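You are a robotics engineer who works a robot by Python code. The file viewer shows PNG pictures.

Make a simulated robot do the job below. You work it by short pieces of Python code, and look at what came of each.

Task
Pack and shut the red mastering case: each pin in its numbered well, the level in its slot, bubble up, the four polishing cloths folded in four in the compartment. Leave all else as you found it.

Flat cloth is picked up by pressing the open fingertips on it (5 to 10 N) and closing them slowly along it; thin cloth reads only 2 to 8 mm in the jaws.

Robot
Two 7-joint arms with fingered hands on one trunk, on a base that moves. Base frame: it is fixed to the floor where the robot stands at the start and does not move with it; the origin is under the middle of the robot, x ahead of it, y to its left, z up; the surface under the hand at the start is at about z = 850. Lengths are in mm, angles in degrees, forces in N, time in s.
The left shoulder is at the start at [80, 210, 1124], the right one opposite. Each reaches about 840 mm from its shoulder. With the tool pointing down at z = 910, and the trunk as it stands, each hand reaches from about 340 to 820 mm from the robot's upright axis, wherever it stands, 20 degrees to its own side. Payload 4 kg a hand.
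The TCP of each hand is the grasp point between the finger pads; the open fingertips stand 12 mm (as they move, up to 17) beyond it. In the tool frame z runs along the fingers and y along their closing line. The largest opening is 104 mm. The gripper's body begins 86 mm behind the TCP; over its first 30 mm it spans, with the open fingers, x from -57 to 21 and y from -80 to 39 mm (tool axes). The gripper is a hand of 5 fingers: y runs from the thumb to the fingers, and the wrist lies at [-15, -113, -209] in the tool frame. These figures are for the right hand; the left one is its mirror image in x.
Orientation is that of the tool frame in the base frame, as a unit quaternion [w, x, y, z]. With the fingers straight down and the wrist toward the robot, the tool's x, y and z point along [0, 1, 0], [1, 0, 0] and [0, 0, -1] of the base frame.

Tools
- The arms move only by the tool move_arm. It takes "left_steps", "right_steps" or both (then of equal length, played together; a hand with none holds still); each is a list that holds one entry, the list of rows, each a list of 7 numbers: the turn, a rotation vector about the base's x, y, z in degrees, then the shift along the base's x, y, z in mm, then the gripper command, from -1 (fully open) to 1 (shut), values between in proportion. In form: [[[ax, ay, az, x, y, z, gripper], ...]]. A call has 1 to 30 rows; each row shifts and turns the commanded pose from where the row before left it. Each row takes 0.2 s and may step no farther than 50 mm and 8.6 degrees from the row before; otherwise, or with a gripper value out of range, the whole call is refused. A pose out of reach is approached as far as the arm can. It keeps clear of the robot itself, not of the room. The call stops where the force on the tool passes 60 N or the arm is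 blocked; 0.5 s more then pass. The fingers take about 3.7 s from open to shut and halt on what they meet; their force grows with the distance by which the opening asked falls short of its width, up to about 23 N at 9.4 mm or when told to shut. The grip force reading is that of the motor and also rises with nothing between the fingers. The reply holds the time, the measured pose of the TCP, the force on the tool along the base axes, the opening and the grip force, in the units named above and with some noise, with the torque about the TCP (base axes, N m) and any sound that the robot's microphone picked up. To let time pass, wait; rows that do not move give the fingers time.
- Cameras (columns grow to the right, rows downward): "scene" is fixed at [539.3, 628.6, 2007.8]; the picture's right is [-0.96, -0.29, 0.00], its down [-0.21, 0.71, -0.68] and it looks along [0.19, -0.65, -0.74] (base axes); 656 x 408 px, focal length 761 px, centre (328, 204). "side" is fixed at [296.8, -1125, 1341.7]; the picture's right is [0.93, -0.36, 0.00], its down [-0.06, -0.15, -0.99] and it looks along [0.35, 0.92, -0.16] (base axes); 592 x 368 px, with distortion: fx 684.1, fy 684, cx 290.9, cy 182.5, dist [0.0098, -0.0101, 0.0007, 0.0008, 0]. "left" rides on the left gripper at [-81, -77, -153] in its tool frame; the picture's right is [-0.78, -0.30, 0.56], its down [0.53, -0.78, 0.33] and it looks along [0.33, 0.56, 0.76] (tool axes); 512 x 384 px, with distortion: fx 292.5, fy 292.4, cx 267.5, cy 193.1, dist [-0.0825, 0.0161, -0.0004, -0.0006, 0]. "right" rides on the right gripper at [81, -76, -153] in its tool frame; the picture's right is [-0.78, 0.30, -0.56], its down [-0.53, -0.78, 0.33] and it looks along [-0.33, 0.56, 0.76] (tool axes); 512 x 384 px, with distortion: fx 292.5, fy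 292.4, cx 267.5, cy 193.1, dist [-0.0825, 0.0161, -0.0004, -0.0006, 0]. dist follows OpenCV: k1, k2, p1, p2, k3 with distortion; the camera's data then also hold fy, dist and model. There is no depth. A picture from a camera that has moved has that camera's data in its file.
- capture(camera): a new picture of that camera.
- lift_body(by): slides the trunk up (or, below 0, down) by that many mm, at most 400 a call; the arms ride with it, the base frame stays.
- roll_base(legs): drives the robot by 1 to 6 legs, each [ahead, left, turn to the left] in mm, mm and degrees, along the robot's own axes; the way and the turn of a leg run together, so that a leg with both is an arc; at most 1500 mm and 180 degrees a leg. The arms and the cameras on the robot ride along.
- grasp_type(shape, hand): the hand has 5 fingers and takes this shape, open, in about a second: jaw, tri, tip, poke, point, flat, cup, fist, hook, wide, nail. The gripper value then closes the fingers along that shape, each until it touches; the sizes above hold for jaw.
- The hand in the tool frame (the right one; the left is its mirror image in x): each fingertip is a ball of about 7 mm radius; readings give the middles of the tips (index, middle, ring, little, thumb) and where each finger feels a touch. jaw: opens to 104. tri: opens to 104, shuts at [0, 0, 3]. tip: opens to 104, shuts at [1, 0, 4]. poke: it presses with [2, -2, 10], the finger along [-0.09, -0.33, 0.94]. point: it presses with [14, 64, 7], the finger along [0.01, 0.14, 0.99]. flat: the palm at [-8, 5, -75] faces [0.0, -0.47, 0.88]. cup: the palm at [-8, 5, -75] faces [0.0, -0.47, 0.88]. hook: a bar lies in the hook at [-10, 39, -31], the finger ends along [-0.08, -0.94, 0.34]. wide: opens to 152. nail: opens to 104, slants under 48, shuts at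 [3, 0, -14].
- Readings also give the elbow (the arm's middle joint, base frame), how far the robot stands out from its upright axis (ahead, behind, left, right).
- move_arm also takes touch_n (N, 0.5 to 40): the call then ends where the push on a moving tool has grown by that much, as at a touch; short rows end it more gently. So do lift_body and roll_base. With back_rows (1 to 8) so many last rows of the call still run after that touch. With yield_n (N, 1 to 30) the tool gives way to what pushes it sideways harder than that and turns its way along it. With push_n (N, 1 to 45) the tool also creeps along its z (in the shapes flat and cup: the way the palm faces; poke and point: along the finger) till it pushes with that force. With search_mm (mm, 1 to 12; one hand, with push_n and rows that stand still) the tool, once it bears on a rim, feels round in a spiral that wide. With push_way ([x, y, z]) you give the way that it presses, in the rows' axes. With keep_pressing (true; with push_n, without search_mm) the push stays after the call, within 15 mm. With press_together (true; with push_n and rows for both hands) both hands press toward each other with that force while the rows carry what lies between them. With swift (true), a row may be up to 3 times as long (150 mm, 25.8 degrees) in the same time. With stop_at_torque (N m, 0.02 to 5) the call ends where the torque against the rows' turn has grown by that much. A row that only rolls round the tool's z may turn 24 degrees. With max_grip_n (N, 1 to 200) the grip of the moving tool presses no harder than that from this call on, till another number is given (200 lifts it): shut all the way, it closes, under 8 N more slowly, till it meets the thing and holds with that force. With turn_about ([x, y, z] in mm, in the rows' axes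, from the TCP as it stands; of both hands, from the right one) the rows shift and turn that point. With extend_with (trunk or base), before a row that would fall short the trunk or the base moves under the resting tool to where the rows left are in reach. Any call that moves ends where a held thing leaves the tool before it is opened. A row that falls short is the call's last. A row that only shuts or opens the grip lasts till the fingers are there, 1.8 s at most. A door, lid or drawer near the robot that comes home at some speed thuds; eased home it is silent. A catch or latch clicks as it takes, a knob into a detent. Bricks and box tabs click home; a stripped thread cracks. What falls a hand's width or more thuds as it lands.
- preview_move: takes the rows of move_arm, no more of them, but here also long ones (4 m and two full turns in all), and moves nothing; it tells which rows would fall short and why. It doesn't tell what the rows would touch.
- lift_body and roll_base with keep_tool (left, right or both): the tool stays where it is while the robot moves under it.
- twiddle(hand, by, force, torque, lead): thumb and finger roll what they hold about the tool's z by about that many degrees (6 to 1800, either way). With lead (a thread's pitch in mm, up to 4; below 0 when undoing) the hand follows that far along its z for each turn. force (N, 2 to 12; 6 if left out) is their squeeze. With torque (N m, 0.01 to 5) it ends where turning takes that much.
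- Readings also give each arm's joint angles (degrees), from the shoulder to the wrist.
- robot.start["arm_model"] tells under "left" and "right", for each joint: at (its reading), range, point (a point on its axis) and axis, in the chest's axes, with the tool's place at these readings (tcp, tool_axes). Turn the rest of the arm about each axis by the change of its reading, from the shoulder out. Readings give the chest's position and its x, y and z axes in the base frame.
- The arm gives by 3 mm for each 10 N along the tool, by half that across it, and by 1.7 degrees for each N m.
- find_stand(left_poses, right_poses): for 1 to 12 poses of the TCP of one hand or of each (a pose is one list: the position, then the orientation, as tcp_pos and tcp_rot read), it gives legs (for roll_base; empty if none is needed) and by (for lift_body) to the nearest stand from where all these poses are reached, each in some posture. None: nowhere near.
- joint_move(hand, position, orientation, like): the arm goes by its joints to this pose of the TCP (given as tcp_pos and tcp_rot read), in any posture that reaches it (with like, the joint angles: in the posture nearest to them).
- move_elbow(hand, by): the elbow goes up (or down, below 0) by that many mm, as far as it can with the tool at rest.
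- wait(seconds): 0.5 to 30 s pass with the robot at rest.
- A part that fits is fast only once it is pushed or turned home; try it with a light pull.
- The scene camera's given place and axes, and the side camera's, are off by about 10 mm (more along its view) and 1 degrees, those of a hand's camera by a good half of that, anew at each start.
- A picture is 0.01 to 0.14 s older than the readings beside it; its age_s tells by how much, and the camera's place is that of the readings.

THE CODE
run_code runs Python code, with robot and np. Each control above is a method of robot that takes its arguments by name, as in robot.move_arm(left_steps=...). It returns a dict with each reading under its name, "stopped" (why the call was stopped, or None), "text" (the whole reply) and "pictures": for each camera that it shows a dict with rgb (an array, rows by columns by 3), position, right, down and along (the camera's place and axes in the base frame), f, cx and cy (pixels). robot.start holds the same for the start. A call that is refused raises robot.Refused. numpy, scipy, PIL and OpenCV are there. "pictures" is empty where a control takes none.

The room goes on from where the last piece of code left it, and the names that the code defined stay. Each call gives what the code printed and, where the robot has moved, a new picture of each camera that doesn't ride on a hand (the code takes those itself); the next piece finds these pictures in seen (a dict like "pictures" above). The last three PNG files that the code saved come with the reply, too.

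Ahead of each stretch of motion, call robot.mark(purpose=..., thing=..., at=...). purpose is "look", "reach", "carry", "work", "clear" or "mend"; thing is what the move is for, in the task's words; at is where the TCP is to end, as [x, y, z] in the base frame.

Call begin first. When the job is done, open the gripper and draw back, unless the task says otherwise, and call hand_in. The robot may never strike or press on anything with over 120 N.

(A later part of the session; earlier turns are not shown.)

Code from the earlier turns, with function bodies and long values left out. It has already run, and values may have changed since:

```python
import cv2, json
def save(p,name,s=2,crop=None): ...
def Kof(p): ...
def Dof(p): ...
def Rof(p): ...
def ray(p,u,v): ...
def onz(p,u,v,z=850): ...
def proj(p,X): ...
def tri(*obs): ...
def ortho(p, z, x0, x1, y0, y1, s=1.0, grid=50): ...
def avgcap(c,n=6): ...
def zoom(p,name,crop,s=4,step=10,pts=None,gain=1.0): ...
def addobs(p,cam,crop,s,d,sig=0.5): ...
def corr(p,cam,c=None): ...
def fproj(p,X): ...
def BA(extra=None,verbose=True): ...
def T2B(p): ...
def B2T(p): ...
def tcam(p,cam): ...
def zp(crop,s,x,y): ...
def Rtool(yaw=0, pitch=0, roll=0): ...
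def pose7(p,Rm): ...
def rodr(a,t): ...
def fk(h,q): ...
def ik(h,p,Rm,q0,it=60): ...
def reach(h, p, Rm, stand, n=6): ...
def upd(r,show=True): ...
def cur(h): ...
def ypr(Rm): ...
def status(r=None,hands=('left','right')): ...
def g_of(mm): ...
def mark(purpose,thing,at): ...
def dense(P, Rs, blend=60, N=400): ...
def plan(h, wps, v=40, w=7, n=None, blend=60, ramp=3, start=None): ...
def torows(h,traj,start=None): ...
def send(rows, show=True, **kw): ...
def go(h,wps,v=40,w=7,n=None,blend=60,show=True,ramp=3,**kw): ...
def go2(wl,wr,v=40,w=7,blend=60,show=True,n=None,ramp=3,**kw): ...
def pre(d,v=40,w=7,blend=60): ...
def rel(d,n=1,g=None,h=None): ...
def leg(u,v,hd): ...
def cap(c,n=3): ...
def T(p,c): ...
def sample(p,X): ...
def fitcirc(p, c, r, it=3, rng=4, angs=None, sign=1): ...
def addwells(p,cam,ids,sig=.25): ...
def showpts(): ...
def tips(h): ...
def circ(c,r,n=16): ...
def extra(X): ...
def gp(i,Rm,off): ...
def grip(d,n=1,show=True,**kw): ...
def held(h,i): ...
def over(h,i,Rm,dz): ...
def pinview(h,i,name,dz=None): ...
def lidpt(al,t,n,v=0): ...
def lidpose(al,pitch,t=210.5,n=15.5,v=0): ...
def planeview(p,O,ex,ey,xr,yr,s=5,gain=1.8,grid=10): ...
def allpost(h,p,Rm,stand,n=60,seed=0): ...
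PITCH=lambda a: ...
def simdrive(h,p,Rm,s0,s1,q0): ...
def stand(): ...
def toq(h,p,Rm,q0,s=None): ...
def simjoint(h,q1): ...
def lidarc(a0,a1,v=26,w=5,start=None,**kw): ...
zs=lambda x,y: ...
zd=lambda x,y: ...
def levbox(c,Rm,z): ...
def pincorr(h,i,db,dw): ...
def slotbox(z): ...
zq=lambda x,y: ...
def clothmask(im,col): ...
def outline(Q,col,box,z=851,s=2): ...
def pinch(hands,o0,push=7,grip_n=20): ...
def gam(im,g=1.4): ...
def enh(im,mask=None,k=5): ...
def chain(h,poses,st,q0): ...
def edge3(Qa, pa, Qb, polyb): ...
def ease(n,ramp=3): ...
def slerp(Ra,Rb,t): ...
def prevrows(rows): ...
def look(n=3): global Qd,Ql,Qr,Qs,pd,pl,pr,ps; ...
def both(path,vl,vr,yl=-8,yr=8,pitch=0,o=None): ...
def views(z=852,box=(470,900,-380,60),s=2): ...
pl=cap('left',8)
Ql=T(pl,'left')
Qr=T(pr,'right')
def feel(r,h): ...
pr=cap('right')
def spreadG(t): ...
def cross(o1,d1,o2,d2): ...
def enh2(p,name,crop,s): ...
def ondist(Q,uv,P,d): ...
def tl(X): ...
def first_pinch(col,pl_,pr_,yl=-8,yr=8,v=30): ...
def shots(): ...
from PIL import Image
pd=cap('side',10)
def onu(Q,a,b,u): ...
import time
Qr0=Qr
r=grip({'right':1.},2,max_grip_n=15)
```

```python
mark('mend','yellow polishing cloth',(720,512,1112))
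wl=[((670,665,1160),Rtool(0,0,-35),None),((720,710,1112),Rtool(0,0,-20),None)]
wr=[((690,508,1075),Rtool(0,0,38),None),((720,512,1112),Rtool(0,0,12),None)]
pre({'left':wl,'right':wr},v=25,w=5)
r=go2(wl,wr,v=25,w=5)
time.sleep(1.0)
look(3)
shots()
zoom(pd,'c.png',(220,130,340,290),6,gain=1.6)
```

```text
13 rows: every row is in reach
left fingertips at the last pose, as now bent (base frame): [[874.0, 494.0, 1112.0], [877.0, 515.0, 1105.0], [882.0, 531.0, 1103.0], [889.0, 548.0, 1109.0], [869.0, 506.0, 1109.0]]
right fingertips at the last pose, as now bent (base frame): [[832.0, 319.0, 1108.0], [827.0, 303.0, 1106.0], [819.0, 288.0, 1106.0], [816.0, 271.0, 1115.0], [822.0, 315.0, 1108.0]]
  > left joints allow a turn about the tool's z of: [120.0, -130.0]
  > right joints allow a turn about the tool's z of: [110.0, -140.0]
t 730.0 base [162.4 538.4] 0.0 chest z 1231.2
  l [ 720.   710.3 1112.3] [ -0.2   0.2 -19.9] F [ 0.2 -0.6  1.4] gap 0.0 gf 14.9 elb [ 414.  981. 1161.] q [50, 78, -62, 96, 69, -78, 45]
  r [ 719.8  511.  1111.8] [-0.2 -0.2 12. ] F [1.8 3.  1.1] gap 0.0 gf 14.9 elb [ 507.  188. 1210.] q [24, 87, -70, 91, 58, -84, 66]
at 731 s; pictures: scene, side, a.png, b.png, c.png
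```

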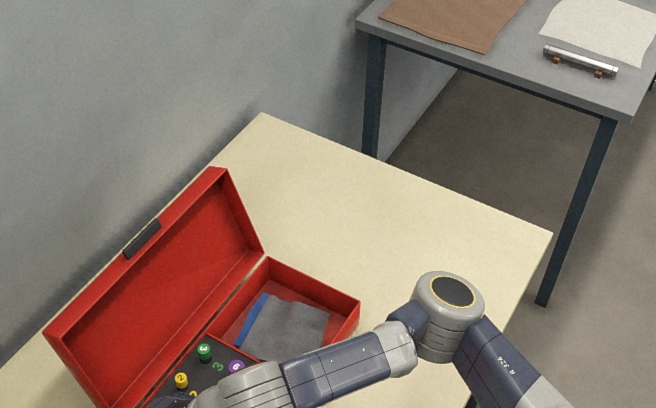

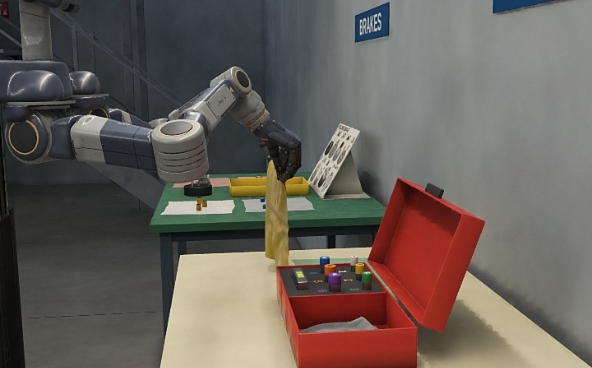

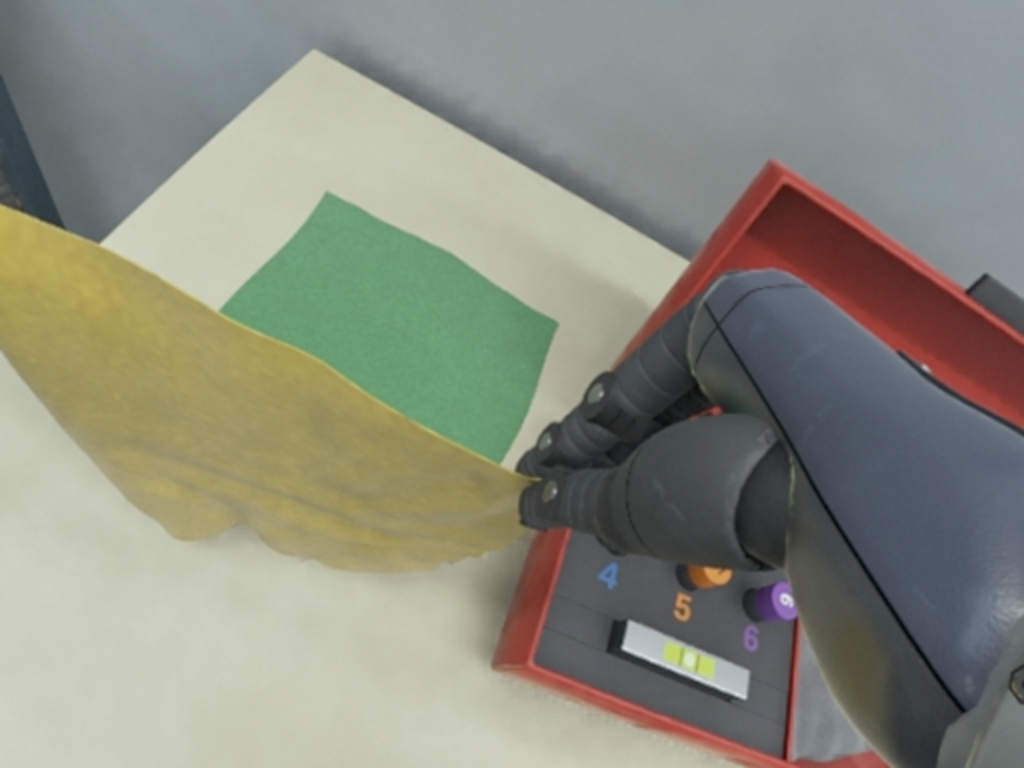

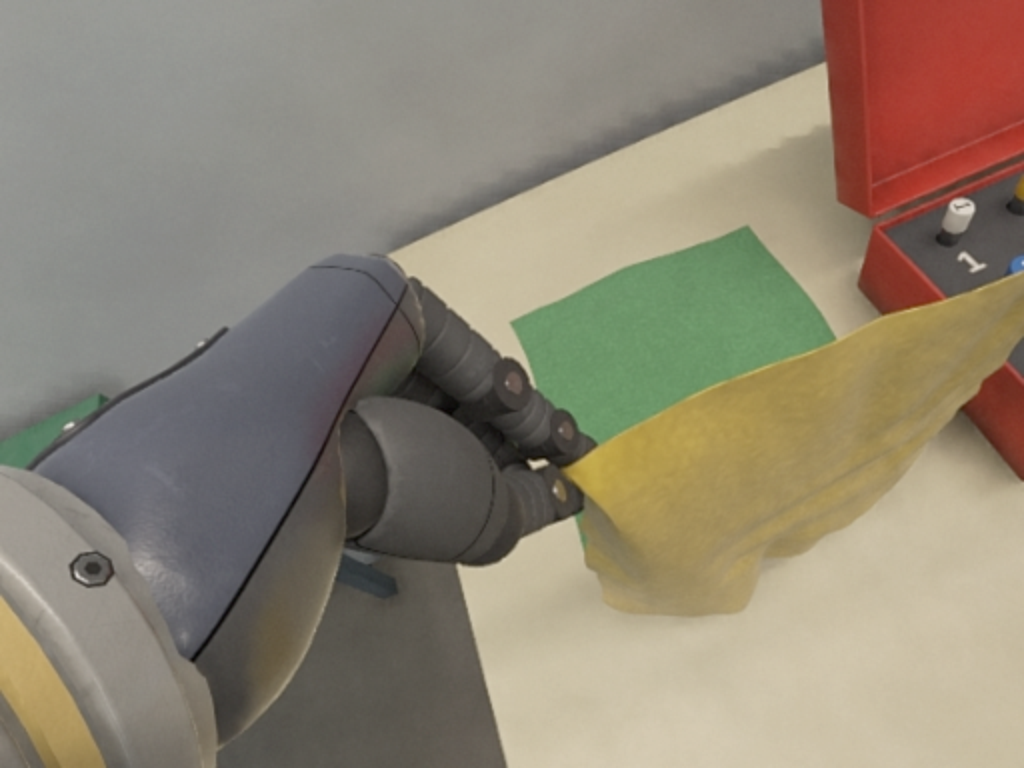

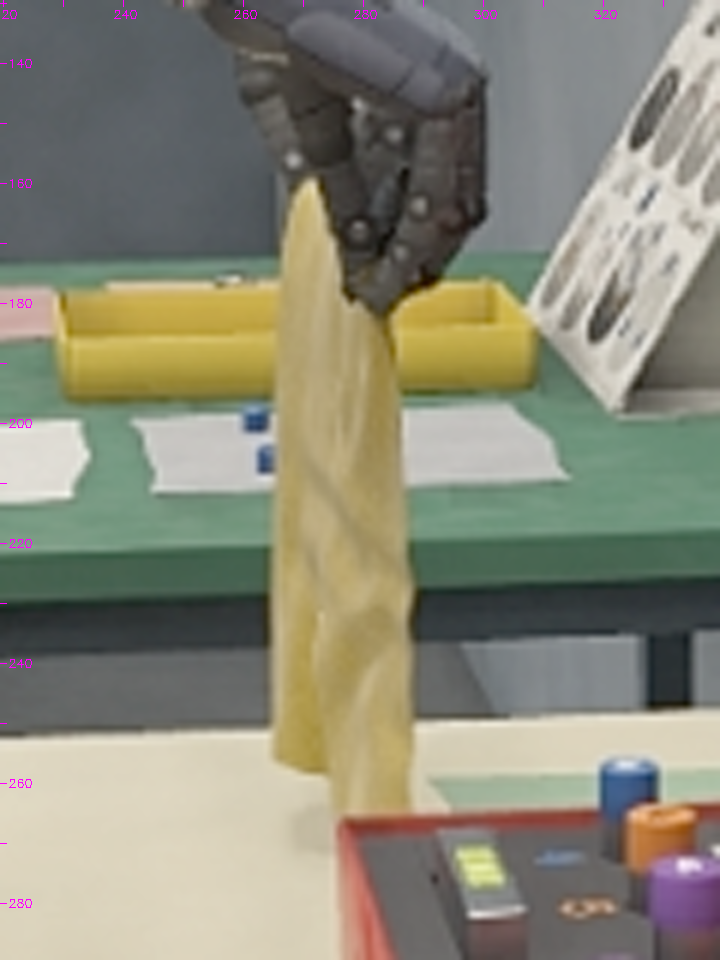

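```python
def orthoU(p,u,v0,v1,z0,z1,s=2.,grid=50):
    zs=np.arange(z1,z0,-1/s);vs=np.arange(v1,v0,-1/s);ZZ,VV=np.meshgrid(zs,vs,indexing='ij')
    Pp=np.stack([np.full(ZZ.size,u),VV.ravel(),ZZ.ravel()],1);uv=proj(p,Pp).astype(np.float32)
    im=np.ascontiguousarray(cv2.remap(p['rgb'],uv[:,0].reshape(ZZ.shape),uv[:,1].reshape(ZZ.shape),cv2.INTER_CUBIC))
    for z in np.arange(np.ceil(z0/grid)*grid,z1,grid):
        r=int((z1-z)*s);cv2.line(im,(0,r),(im.shape[1],r),(0,200,200),1);cv2.putText(im,str(int(z)),(2,r-2),0,0.4,(255,0,255),1)
    for v in np.arange(np.ceil(v0/grid)*grid,v1,grid):
        r=int((v1-v)*s);cv2.line(im,(r,0),(r,im.shape[0]),(0,200,200),1);cv2.putText(im,str(int(v)),(r+2,12),0,0.4,(255,0,255),1)
    return im
look(4)
Image.fromarray(np.hstack([gam(orthoU(Ql,718,450,780,830,1160)),gam(orthoU(Qr,718,450,780,830,1160))])).save('a.png')
zoom(pl,'b.png',(260,190,460,330),6,gain=1.2)
zoom(pr,'c.png',(40,190,290,310),5,gain=1.2)
```

```text
at 735 s; pictures: a.png, b.png, c.png
```

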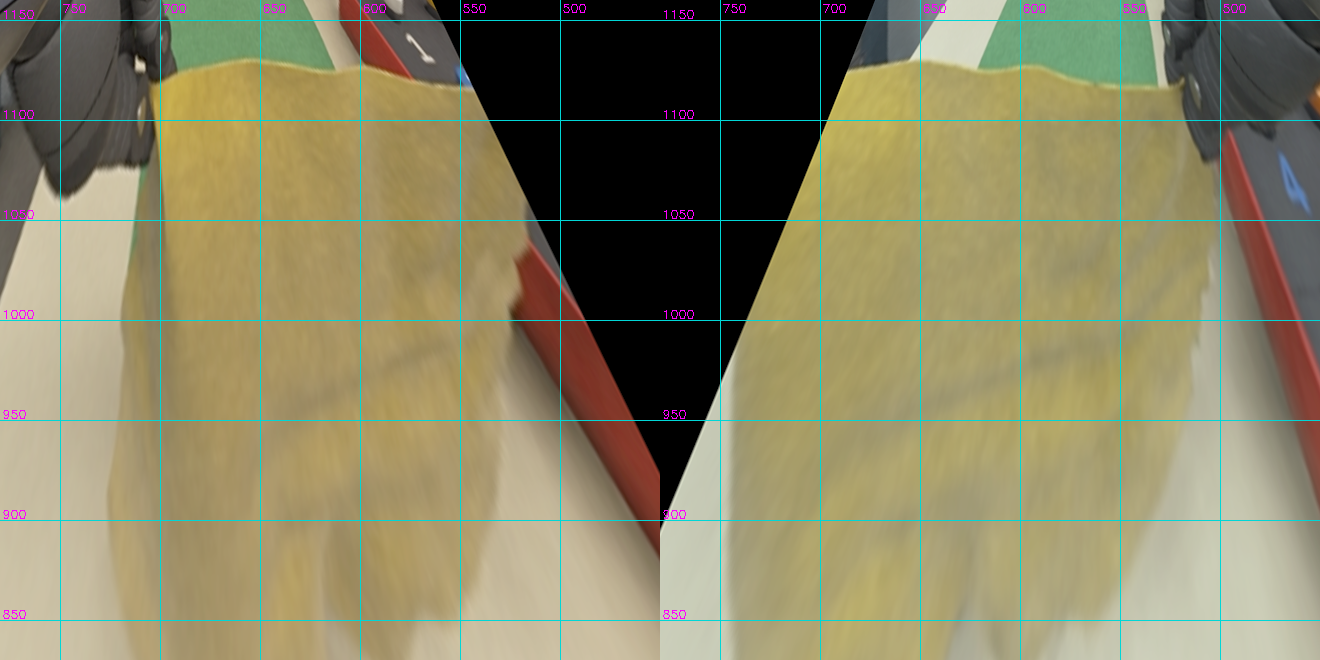

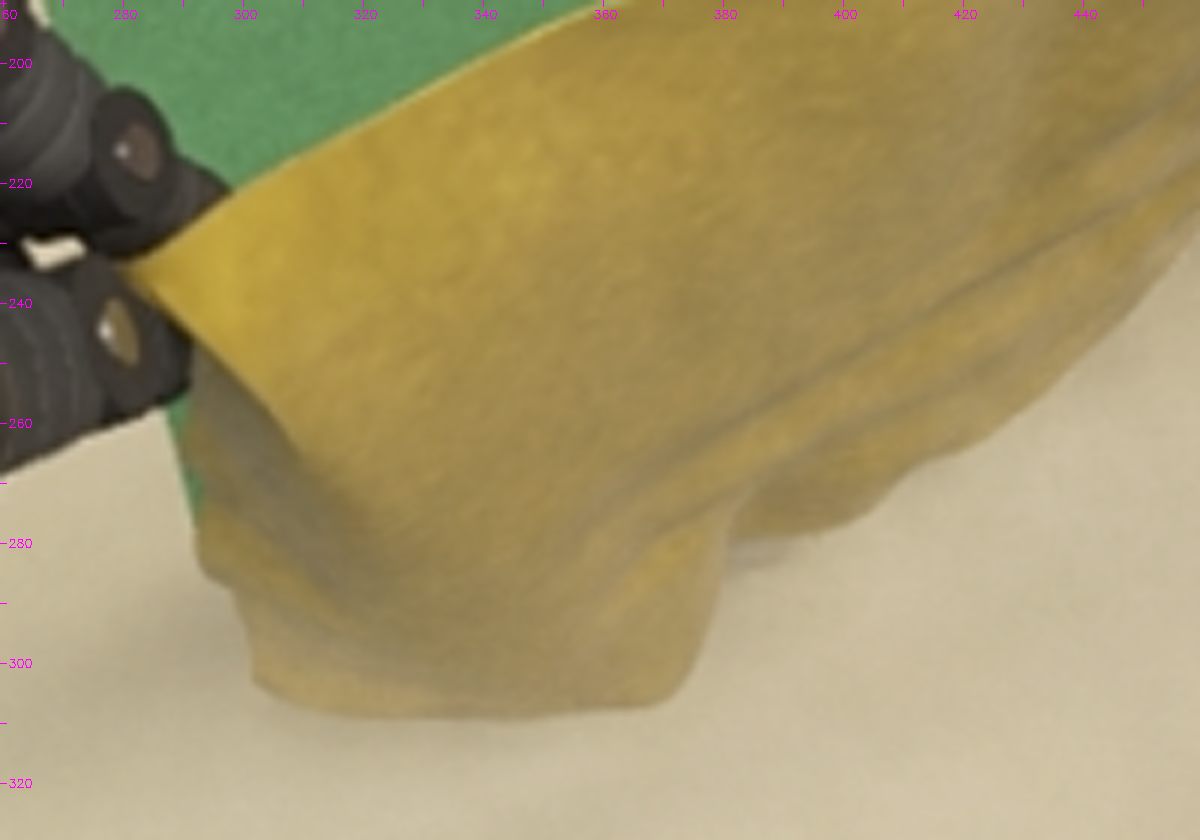

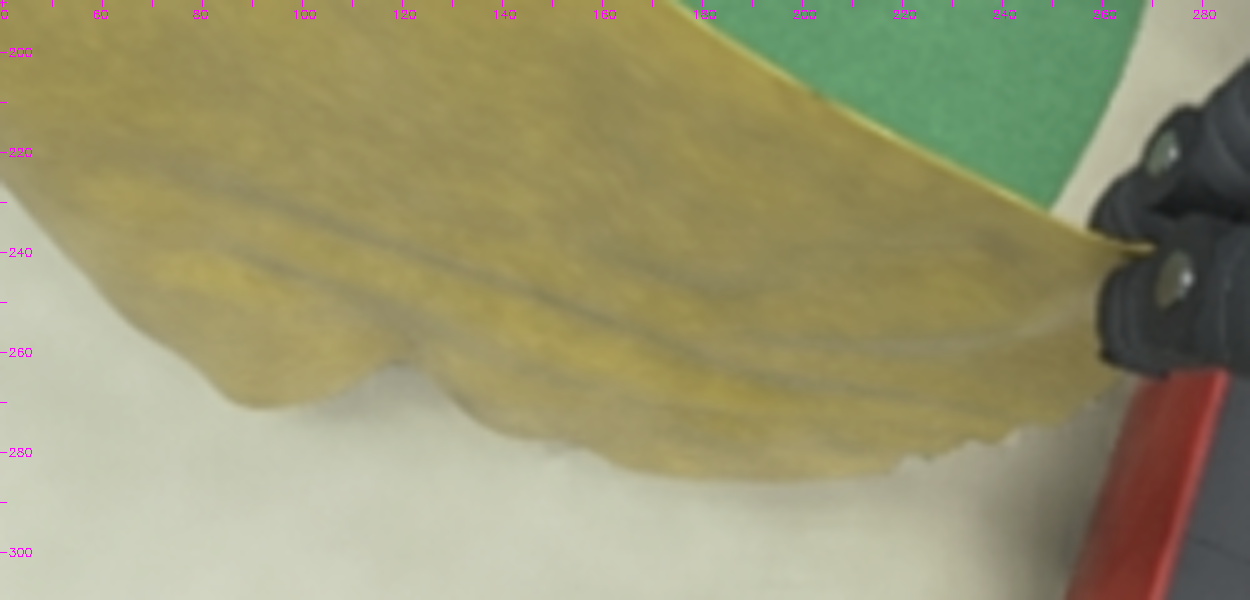

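```python
def both2(path,vl=716,vr=509,rl=-20,rr=12,pitch=0,o=None,dzl=-4):
    return ([((u,vl,z+dzl),Rtool(0,pitch,rl),o) for u,z in path],[((u,vr,z),Rtool(0,pitch,rr),o) for u,z in path])
wl,wr=both2([(745,1105),(735,1085),(660,1025),(580,962)])
pre({'left':wl,'right':wr},v=25,blend=25)
st=stand()
q=chain('right',[(w[0],w[1]) for w in wr]+[((600,509,915),Rtool(0,0,12)),((720,509,875),Rtool(0,0,5))],st,[24,87,-70,91,58,-84,66])
q=chain('left',[(w[0],w[1]) for w in wl]+[((600,716,915),Rtool(0,0,-20)),((720,716,875),Rtool(0,0,-10))],st,[50,78,-62,96,69,-78,45])
```

```text
13 rows: every row is in reach
left fingertips at the last pose, as now bent (base frame): [[740.0, 535.0, 958.0], [743.0, 556.0, 951.0], [748.0, 572.0, 948.0], [754.0, 588.0, 955.0], [735.0, 547.0, 955.0]]
right fingertips at the last pose, as now bent (base frame): [[696.0, 352.0, 958.0], [690.0, 337.0, 956.0], [683.0, 321.0, 957.0], [680.0, 304.0, 965.0], [686.0, 349.0, 958.0]]
    r [ 745  509 1105] [ 0. -0. 12.] err 0.0 q [ 23.  86. -70.  85.  58. -81.  62.] elb [ 510.  195. 1207.]
    r [ 735  509 1085] [ 0. -0. 12.] err 0.0 q [ 24.  84. -72.  88.  56. -80.  64.] elb [ 506.  189. 1195.]
    r [ 660  509 1025] [ 0. -0. 12.] err 0.0 q [ 30.  76. -80. 106.  47. -82.  76.] elb [ 483.  165. 1156.]
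    r [580 509 962] [ 0. -0. 12.] err 0.0 q [ 35.  67. -94. 120.  32. -84.  88.] elb [ 458.  154. 1115.]
    r [600 509 915] [ 0. -0. 12.] err 0.1 q [  36.   63. -101.  113.   26.  -75.   87.] elb [ 447.  153. 1099.]
    r [720 509 875] [ 0. -0.  5.] err 0.0 q [ 23.  67. -96.  83.  33. -64.  75.] elb [ 488.  201. 1115.]
    l [ 745  716 1101] [  0.  -0. -20.] err 0.0 q [ 47.  77. -63.  89.  68. -75.  42.] elb [ 425.  973. 1157.]
    l [ 735  716 1081] [  0.  -0. -20.] err 0.0 q [ 49.  74. -65.  92.  66. -74.  42.] elb [ 414.  977. 1143.]
    l [ 660  716 1021] [  0.  -0. -20.] err 0.0 q [ 62.  63. -74. 110.  58. -73.  46.] elb [ 347.  990. 1090.]
    l [580 716 958] [  0.  -0. -20.] err 0.0 q [ 83.  49. -93. 124.  46. -69.  42.] elb [ 249.  976. 1036.]
    l [600 716 915] [  0.  -0. -20.] err 0.1 q [ 83.  46. -98. 117.  42. -62.  39.] elb [ 248.  964. 1023.]
    l [720 716 875] [  0.  -0. -10.] err 0.3 q [ 53.  50. -83.  90.  36. -60.  40.] elb [ 365.  942. 1039.]
at 737 s; pictures: scene, side
```

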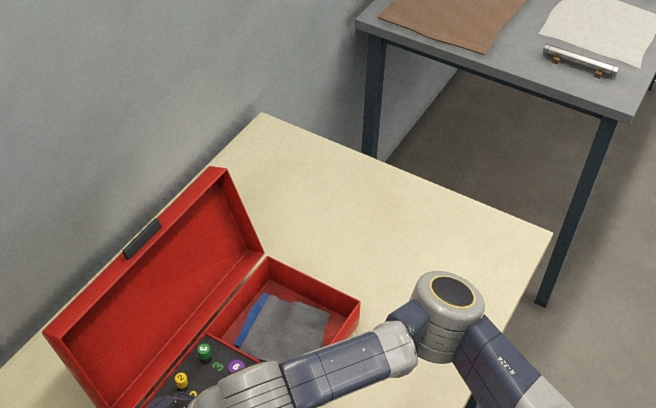

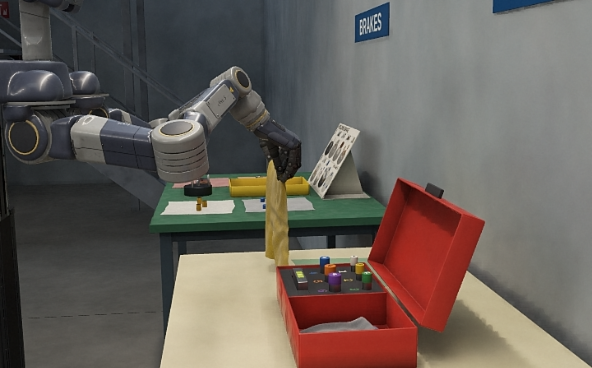

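```python
wl,wr=both2([(712,1088),(645,1025),(566,960)])
pre({'left':wl,'right':wr},v=24,blend=25)
mark('mend','yellow polishing cloth',(566,509,960))
r=go2(wl,wr,v=24,blend=25)
look(3)
Image.fromarray(np.hstack([gam(ortho(Ql,852,540,800,450,780,2)),gam(ortho(Qr,852,540,800,450,780,2))])).save('a.png')
zoom(pd,'b.png',(180,200,320,300),8,gain=1.3)
Image.fromarray(np.hstack([pl['rgb'],pr['rgb']])).resize((1536,576),Image.LANCZOS).save('c.png')
```

```text
13 rows: every row is in reach
left fingertips at the last pose, as now bent (base frame): [[727.0, 538.0, 956.0], [729.0, 559.0, 948.0], [734.0, 576.0, 946.0], [741.0, 592.0, 953.0], [722.0, 551.0, 953.0]]
right fingertips at the last pose, as now bent (base frame): [[683.0, 356.0, 956.0], [677.0, 340.0, 954.0], [670.0, 325.0, 954.0], [666.0, 308.0, 963.0], [673.0, 352.0, 956.0]]
  > left joints allow a turn about the tool's z of: [220.0, -110.0]
  > right joints allow a turn about the tool's z of: [90.0, -60.0]
t 739.8 base [162.4 538.4] 0.0 chest z 1230.3
  l [565.7 716.  956. ] [ -0.2  -0.2 -20.2] F [-0.2 -0.3  0.9] gap 0.0 gf 15.1 elb [ 233.  980. 1043.] q [87, 51, -96, 127, 47, -68, 43]
  r [565.9 509.4 959.9] [-0.2 -0.2 12. ] F [0.6 1.5 0.2] gap 0.0 gf 15.1 elb [ 459.  154. 1115.] q [34, 67, -96, 122, 31, -85, 91]
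at 740 s; pictures: scene, side, a.png, b.png, c.png
```

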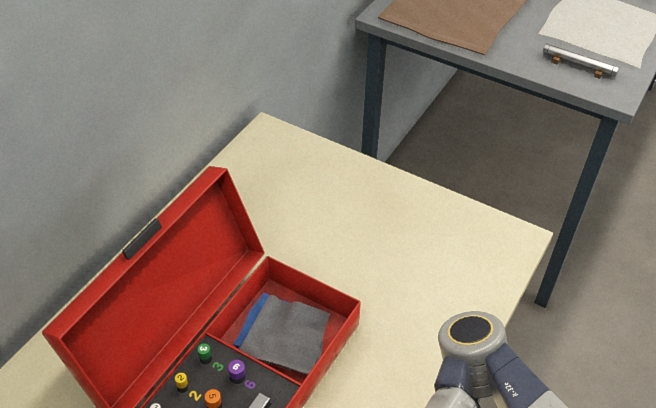

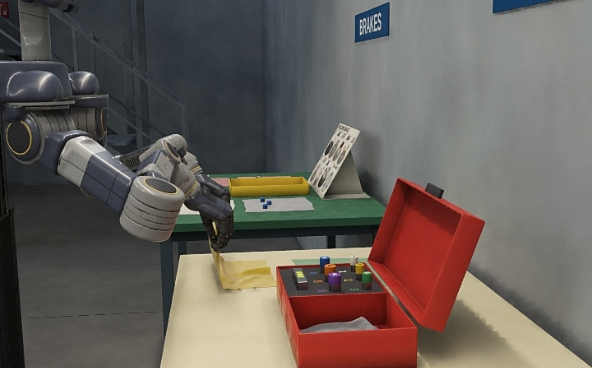

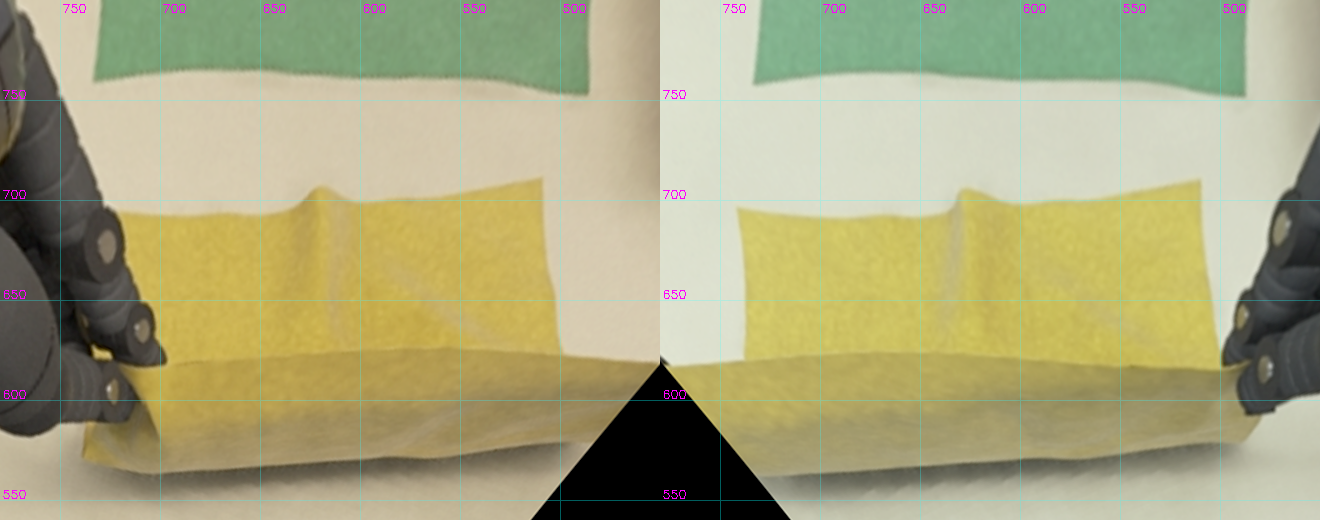

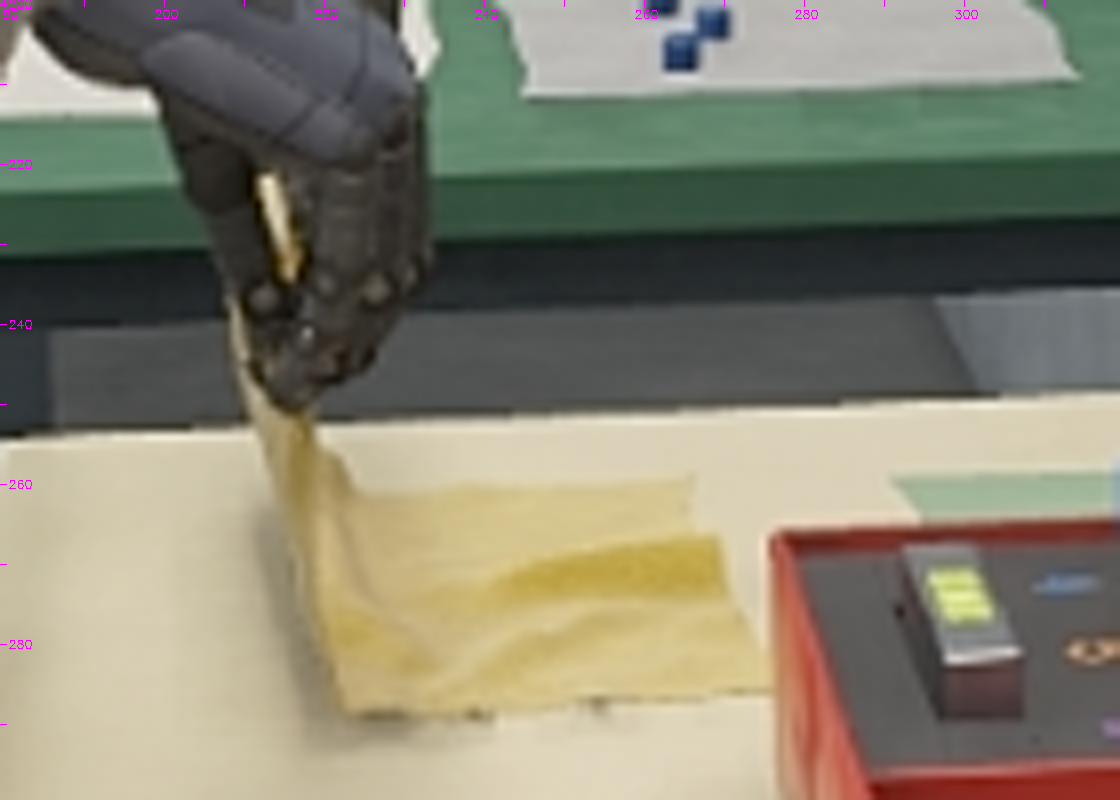

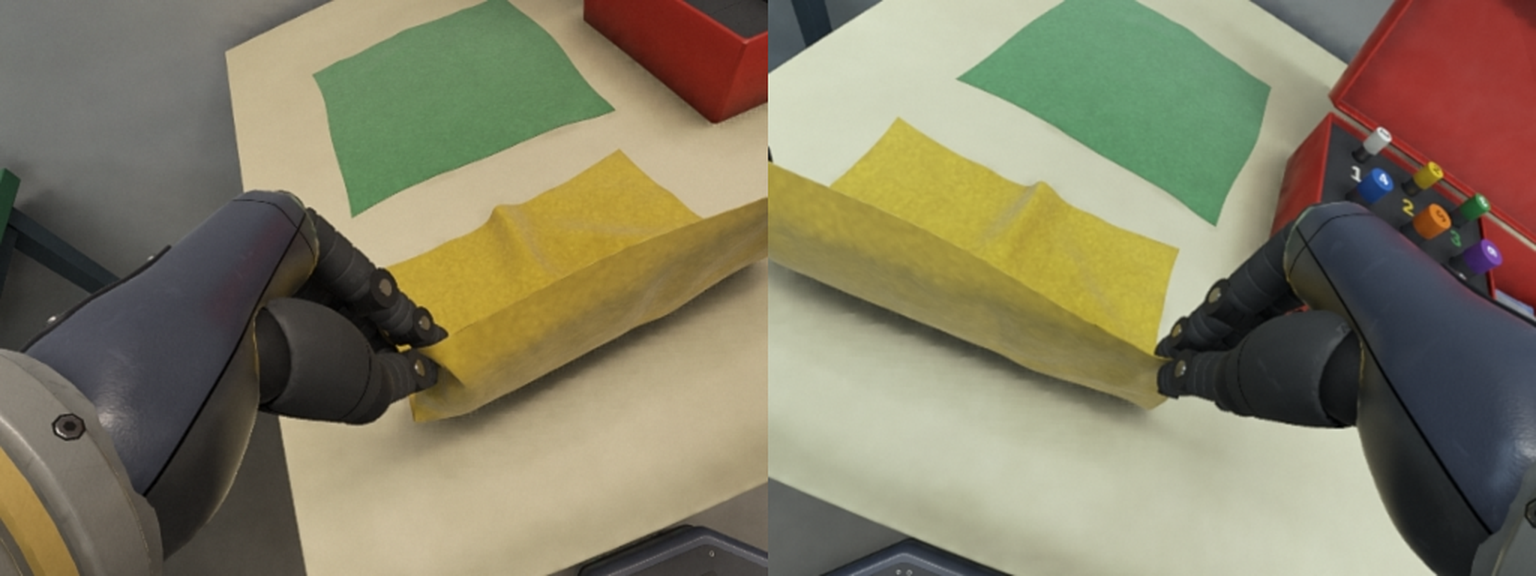

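```python
mark('work','yellow polishing cloth',(694,516,880))
wl=[((605,720,947),Rtool(0,0,-20),None),((648,723,920),Rtool(0,5,-20),None),((678,725,880),Rtool(0,12,-20),None)]
wr=[((615,511,952),Rtool(0,0,12),None),((662,514,922),Rtool(0,5,10),None),((693,516,879),Rtool(0,12,8),None)]
pre({'left':wl,'right':wr},v=22,blend=30)
r=go2(wl,wr,v=22,blend=30)
look(3)
Image.fromarray(np.hstack([gam(ortho(Ql,855,540,800,450,780,2)),gam(ortho(Qr,855,540,800,450,780,2))])).save('a.png')
zoom(pd,'b.png',(180,200,320,300),8,gain=1.3)
Image.fromarray(np.hstack([pl['rgb'],pr['rgb']])).resize((1536,576),Image.LANCZOS).save('c.png')
```

```text
11 rows: every row is in reach
left fingertips at the last pose, as now bent (base frame): [[838.0, 519.0, 880.0], [842.0, 539.0, 873.0], [847.0, 556.0, 871.0], [852.0, 572.0, 877.0], [833.0, 531.0, 876.0]]
right fingertips at the last pose, as now bent (base frame): [[808.0, 330.0, 876.0], [803.0, 314.0, 874.0], [795.0, 299.0, 875.0], [790.0, 283.0, 885.0], [798.0, 326.0, 874.0]]
  > left joints allow a turn about the tool's z of: [20.0, -150.0]
  > right joints allow a turn about the tool's z of: [130.0, -360.0]
t 742.7 base [162.4 538.4] 0.0 chest z 1231.0
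  l [677.7 725.1 879.6] [  0.   12.1 -19.8] F [-0.1 -0.8  1.4] gap 0.0 gf 15.3 elb [ 259.  947. 1009.] q [79, 42, -98, 102, 35, -42, 32]
  r [693.5 516.4 878.6] [ 0.4 12.1  7.9] F [-1.5  1.5 -1.4] gap 0.0 gf 14.9 elb [ 465.  182. 1092.] q [28, 62, -103, 96, 11, -65, 90]
at 743 s; pictures: scene, side, a.png, b.png, c.png
```

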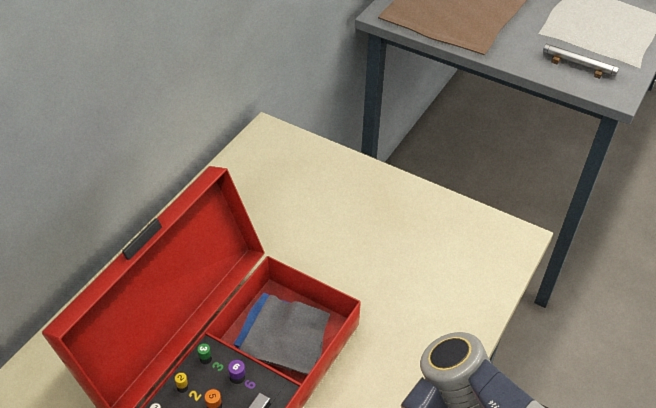

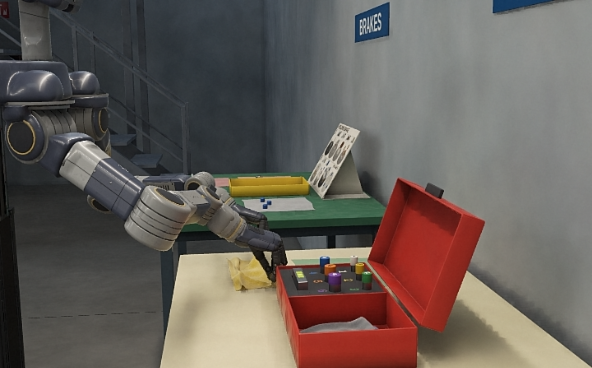

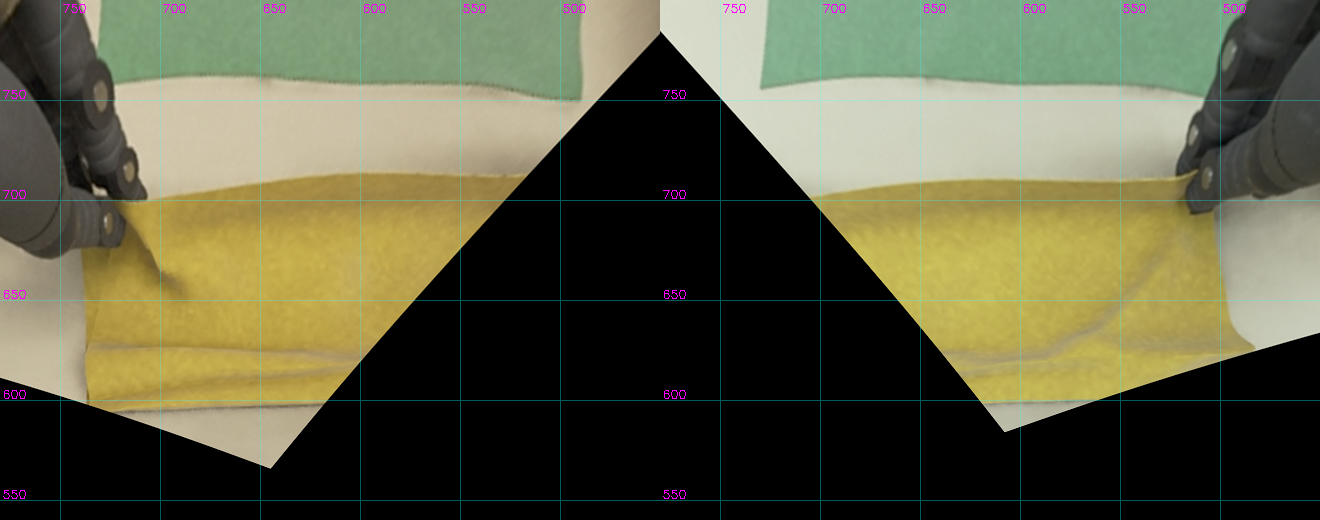

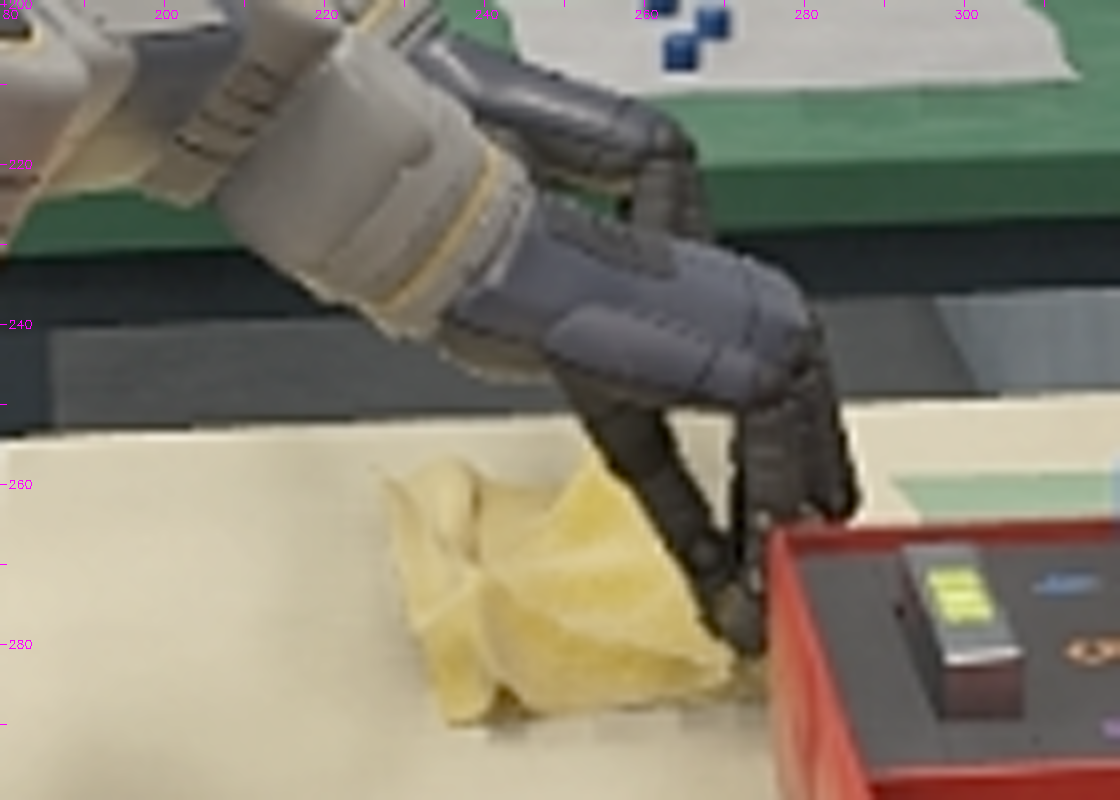

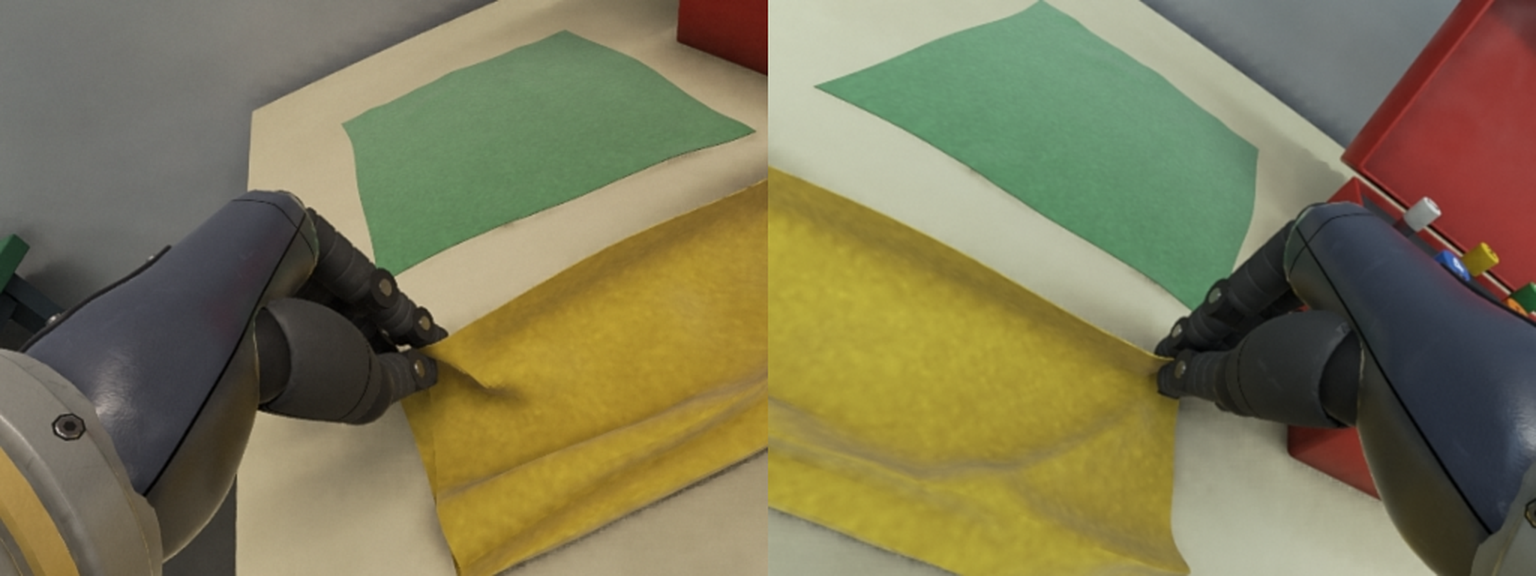

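```python
mark('mend','yellow polishing cloth',(560,510,968))
wl=[((650,723,925),Rtool(0,6,-20),None),((603,720,956),Rtool(0,0,-20),None),((550,718,958),Rtool(0,0,-20),None)]
wr=[((663,514,930),Rtool(0,6,10),None),((613,511,966),Rtool(0,0,12),None),((560,510,968),Rtool(0,0,12),None)]
pre({'left':wl,'right':wr},v=25,blend=30)
r=go2(wl,wr,v=25,blend=30)
def clothview(z=852,box=(520,780,450,780),side=(180,200,320,300)):
    look(3)
    Image.fromarray(np.hstack([gam(ortho(Ql,z,*box,2)),gam(ortho(Qr,z,*box,2))])).save('a.png')
    zoom(pd,'b.png',side,8,gain=1.0)
    Image.fromarray(np.hstack([pl['rgb'],pr['rgb']])).resize((1536,576),Image.LANCZOS).save('c.png')
clothview()
```

```text
10 rows: every row is in reach
left fingertips at the last pose, as now bent (base frame): [[712.0, 544.0, 958.0], [715.0, 565.0, 951.0], [720.0, 581.0, 949.0], [726.0, 597.0, 955.0], [707.0, 556.0, 956.0]]
right fingertips at the last pose, as now bent (base frame): [[677.0, 358.0, 965.0], [671.0, 342.0, 962.0], [664.0, 327.0, 963.0], [660.0, 310.0, 971.0], [667.0, 354.0, 964.0]]
  > left joints allow a turn about the tool's z of: [220.0, -110.0]
  > right joints allow a turn about the tool's z of: [80.0, -60.0]
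t 745.6 base [162.4 538.4] 0.0 chest z 1231.2
  l [550.4 717.6 958.1] [  0.1  -0.3 -20.2] F [-0.  -0.2  1.1] gap 0.0 gf 14.6 elb [ 216.  978. 1042.] q [91, 50, -98, 130, 46, -68, 42]
  r [559.4 509.7 968.1] [-0.3  0.3 11.8] F [0.2 0.9 1.6] gap 0.0 gf 14.8 elb [ 462.  157. 1118.] q [33, 68, -95, 124, 31, -88, 92]
at 746 s; pictures: scene, side, a.png, b.png, c.png
```

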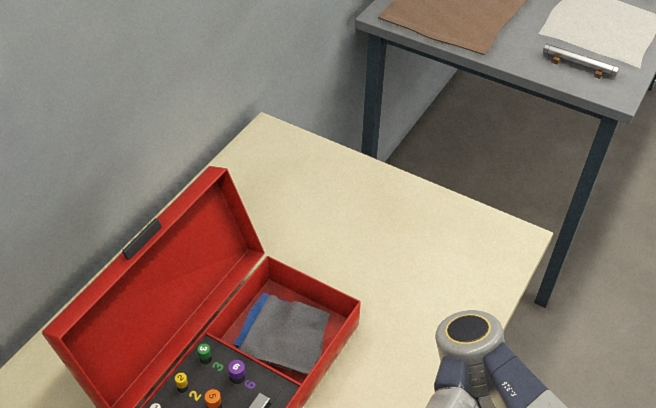

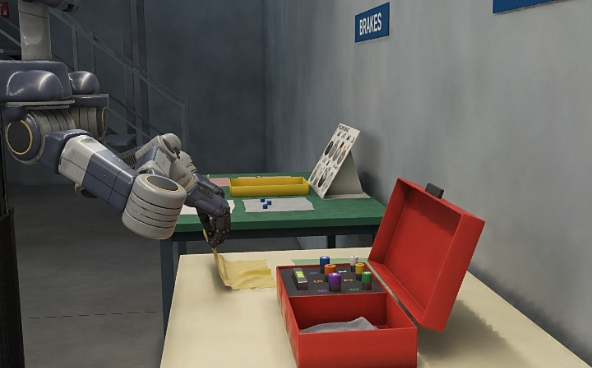

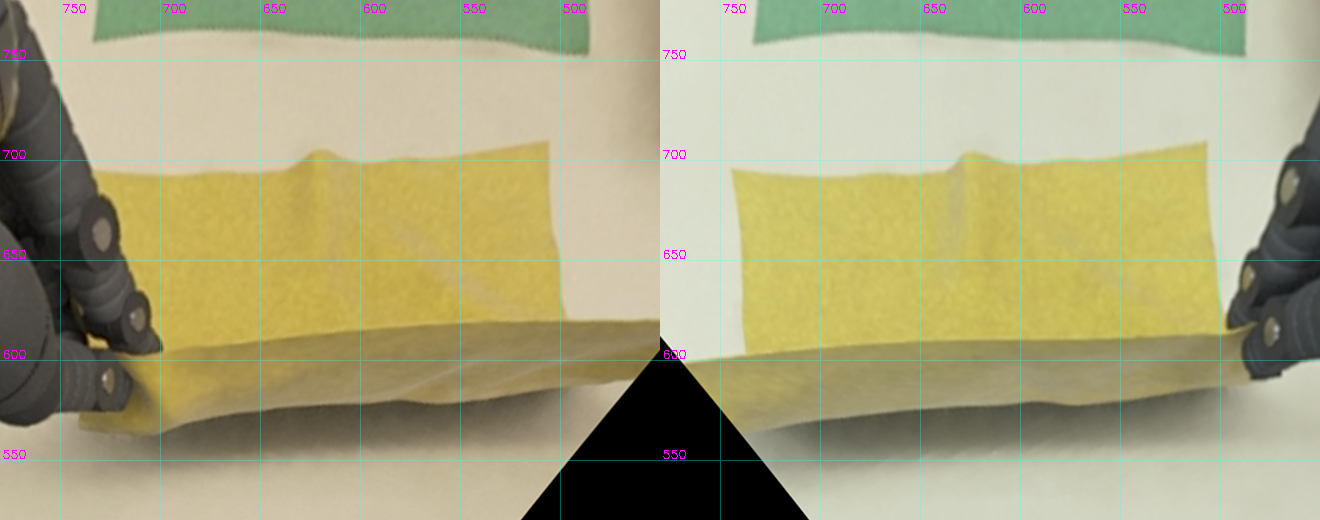

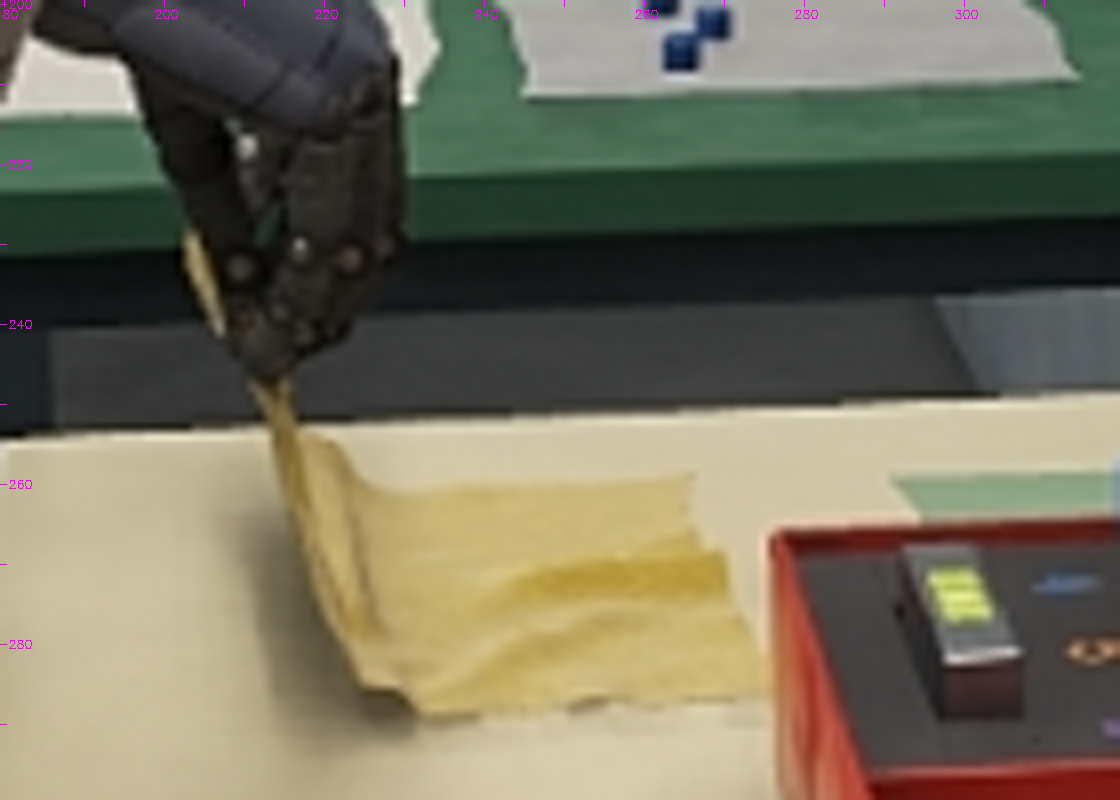

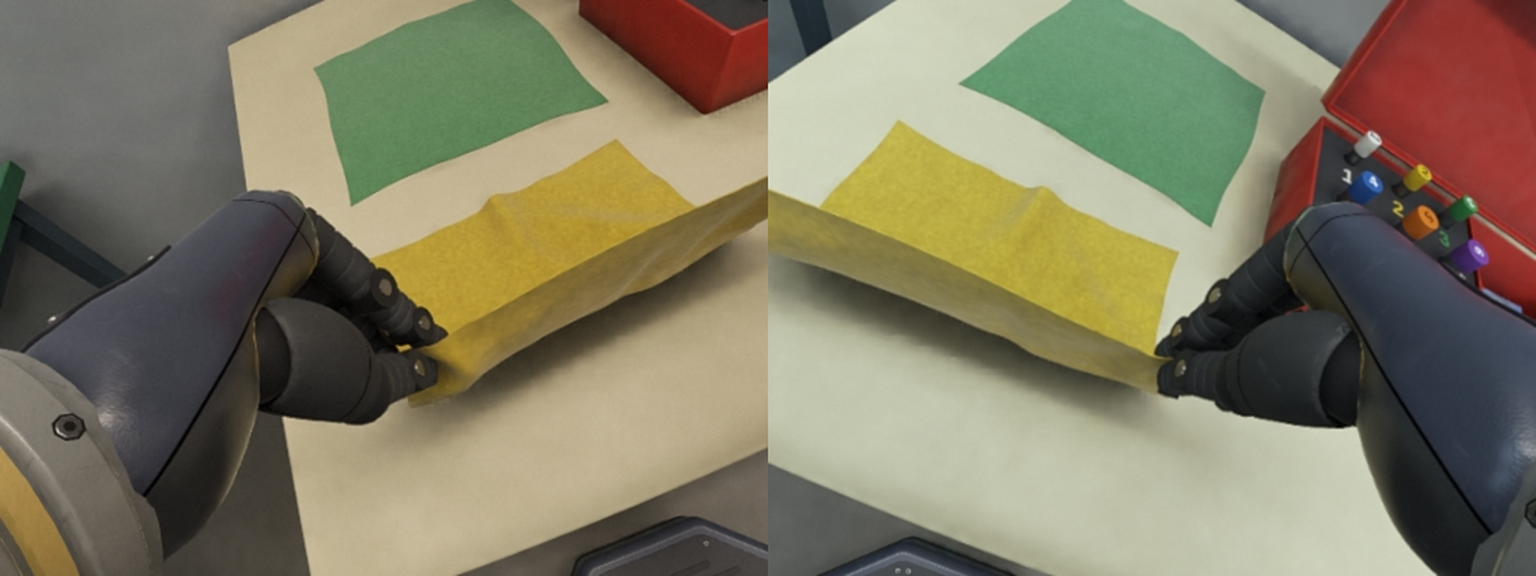

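```python
mark('work','yellow polishing cloth',(684,515,875))
wl=[((578,719,953),Rtool(0,0,-20),None),((601,721,940),Rtool(0,0,-20),None),((636,724,902),Rtool(0,0,-20),None)]
wr=[((591,510,963),Rtool(0,0,12),None),((616,511,950),Rtool(0,0,12),None),((655,514,906),Rtool(0,0,10),None)]
r=go2(wl,wr,v=16,blend=20)
clothview(854)
```

```text
> left joints allow a turn about the tool's z of: [190.0, -140.0]
  > right joints allow a turn about the tool's z of: [120.0, -50.0]
t 748.7 base [162.4 538.4] 0.0 chest z 1231.3
  l [635.9 724.  901.8] [ -0.   0. -20.] F [ 0.  -1.2  1.4] gap 0.0 gf 15.0 elb [ 273.  968. 1032.] q [77, 48, -94, 109, 44, -58, 38]
  r [655.1 514.3 906.2] [-0.1 -0.3 10.2] F [0.2 1.2 0. ] gap 0.0 gf 14.7 elb [ 467.  170. 1110.] q [30, 66, -97, 101, 30, -70, 83]
at 749 s; pictures: scene, side, a.png, b.png, c.png
```

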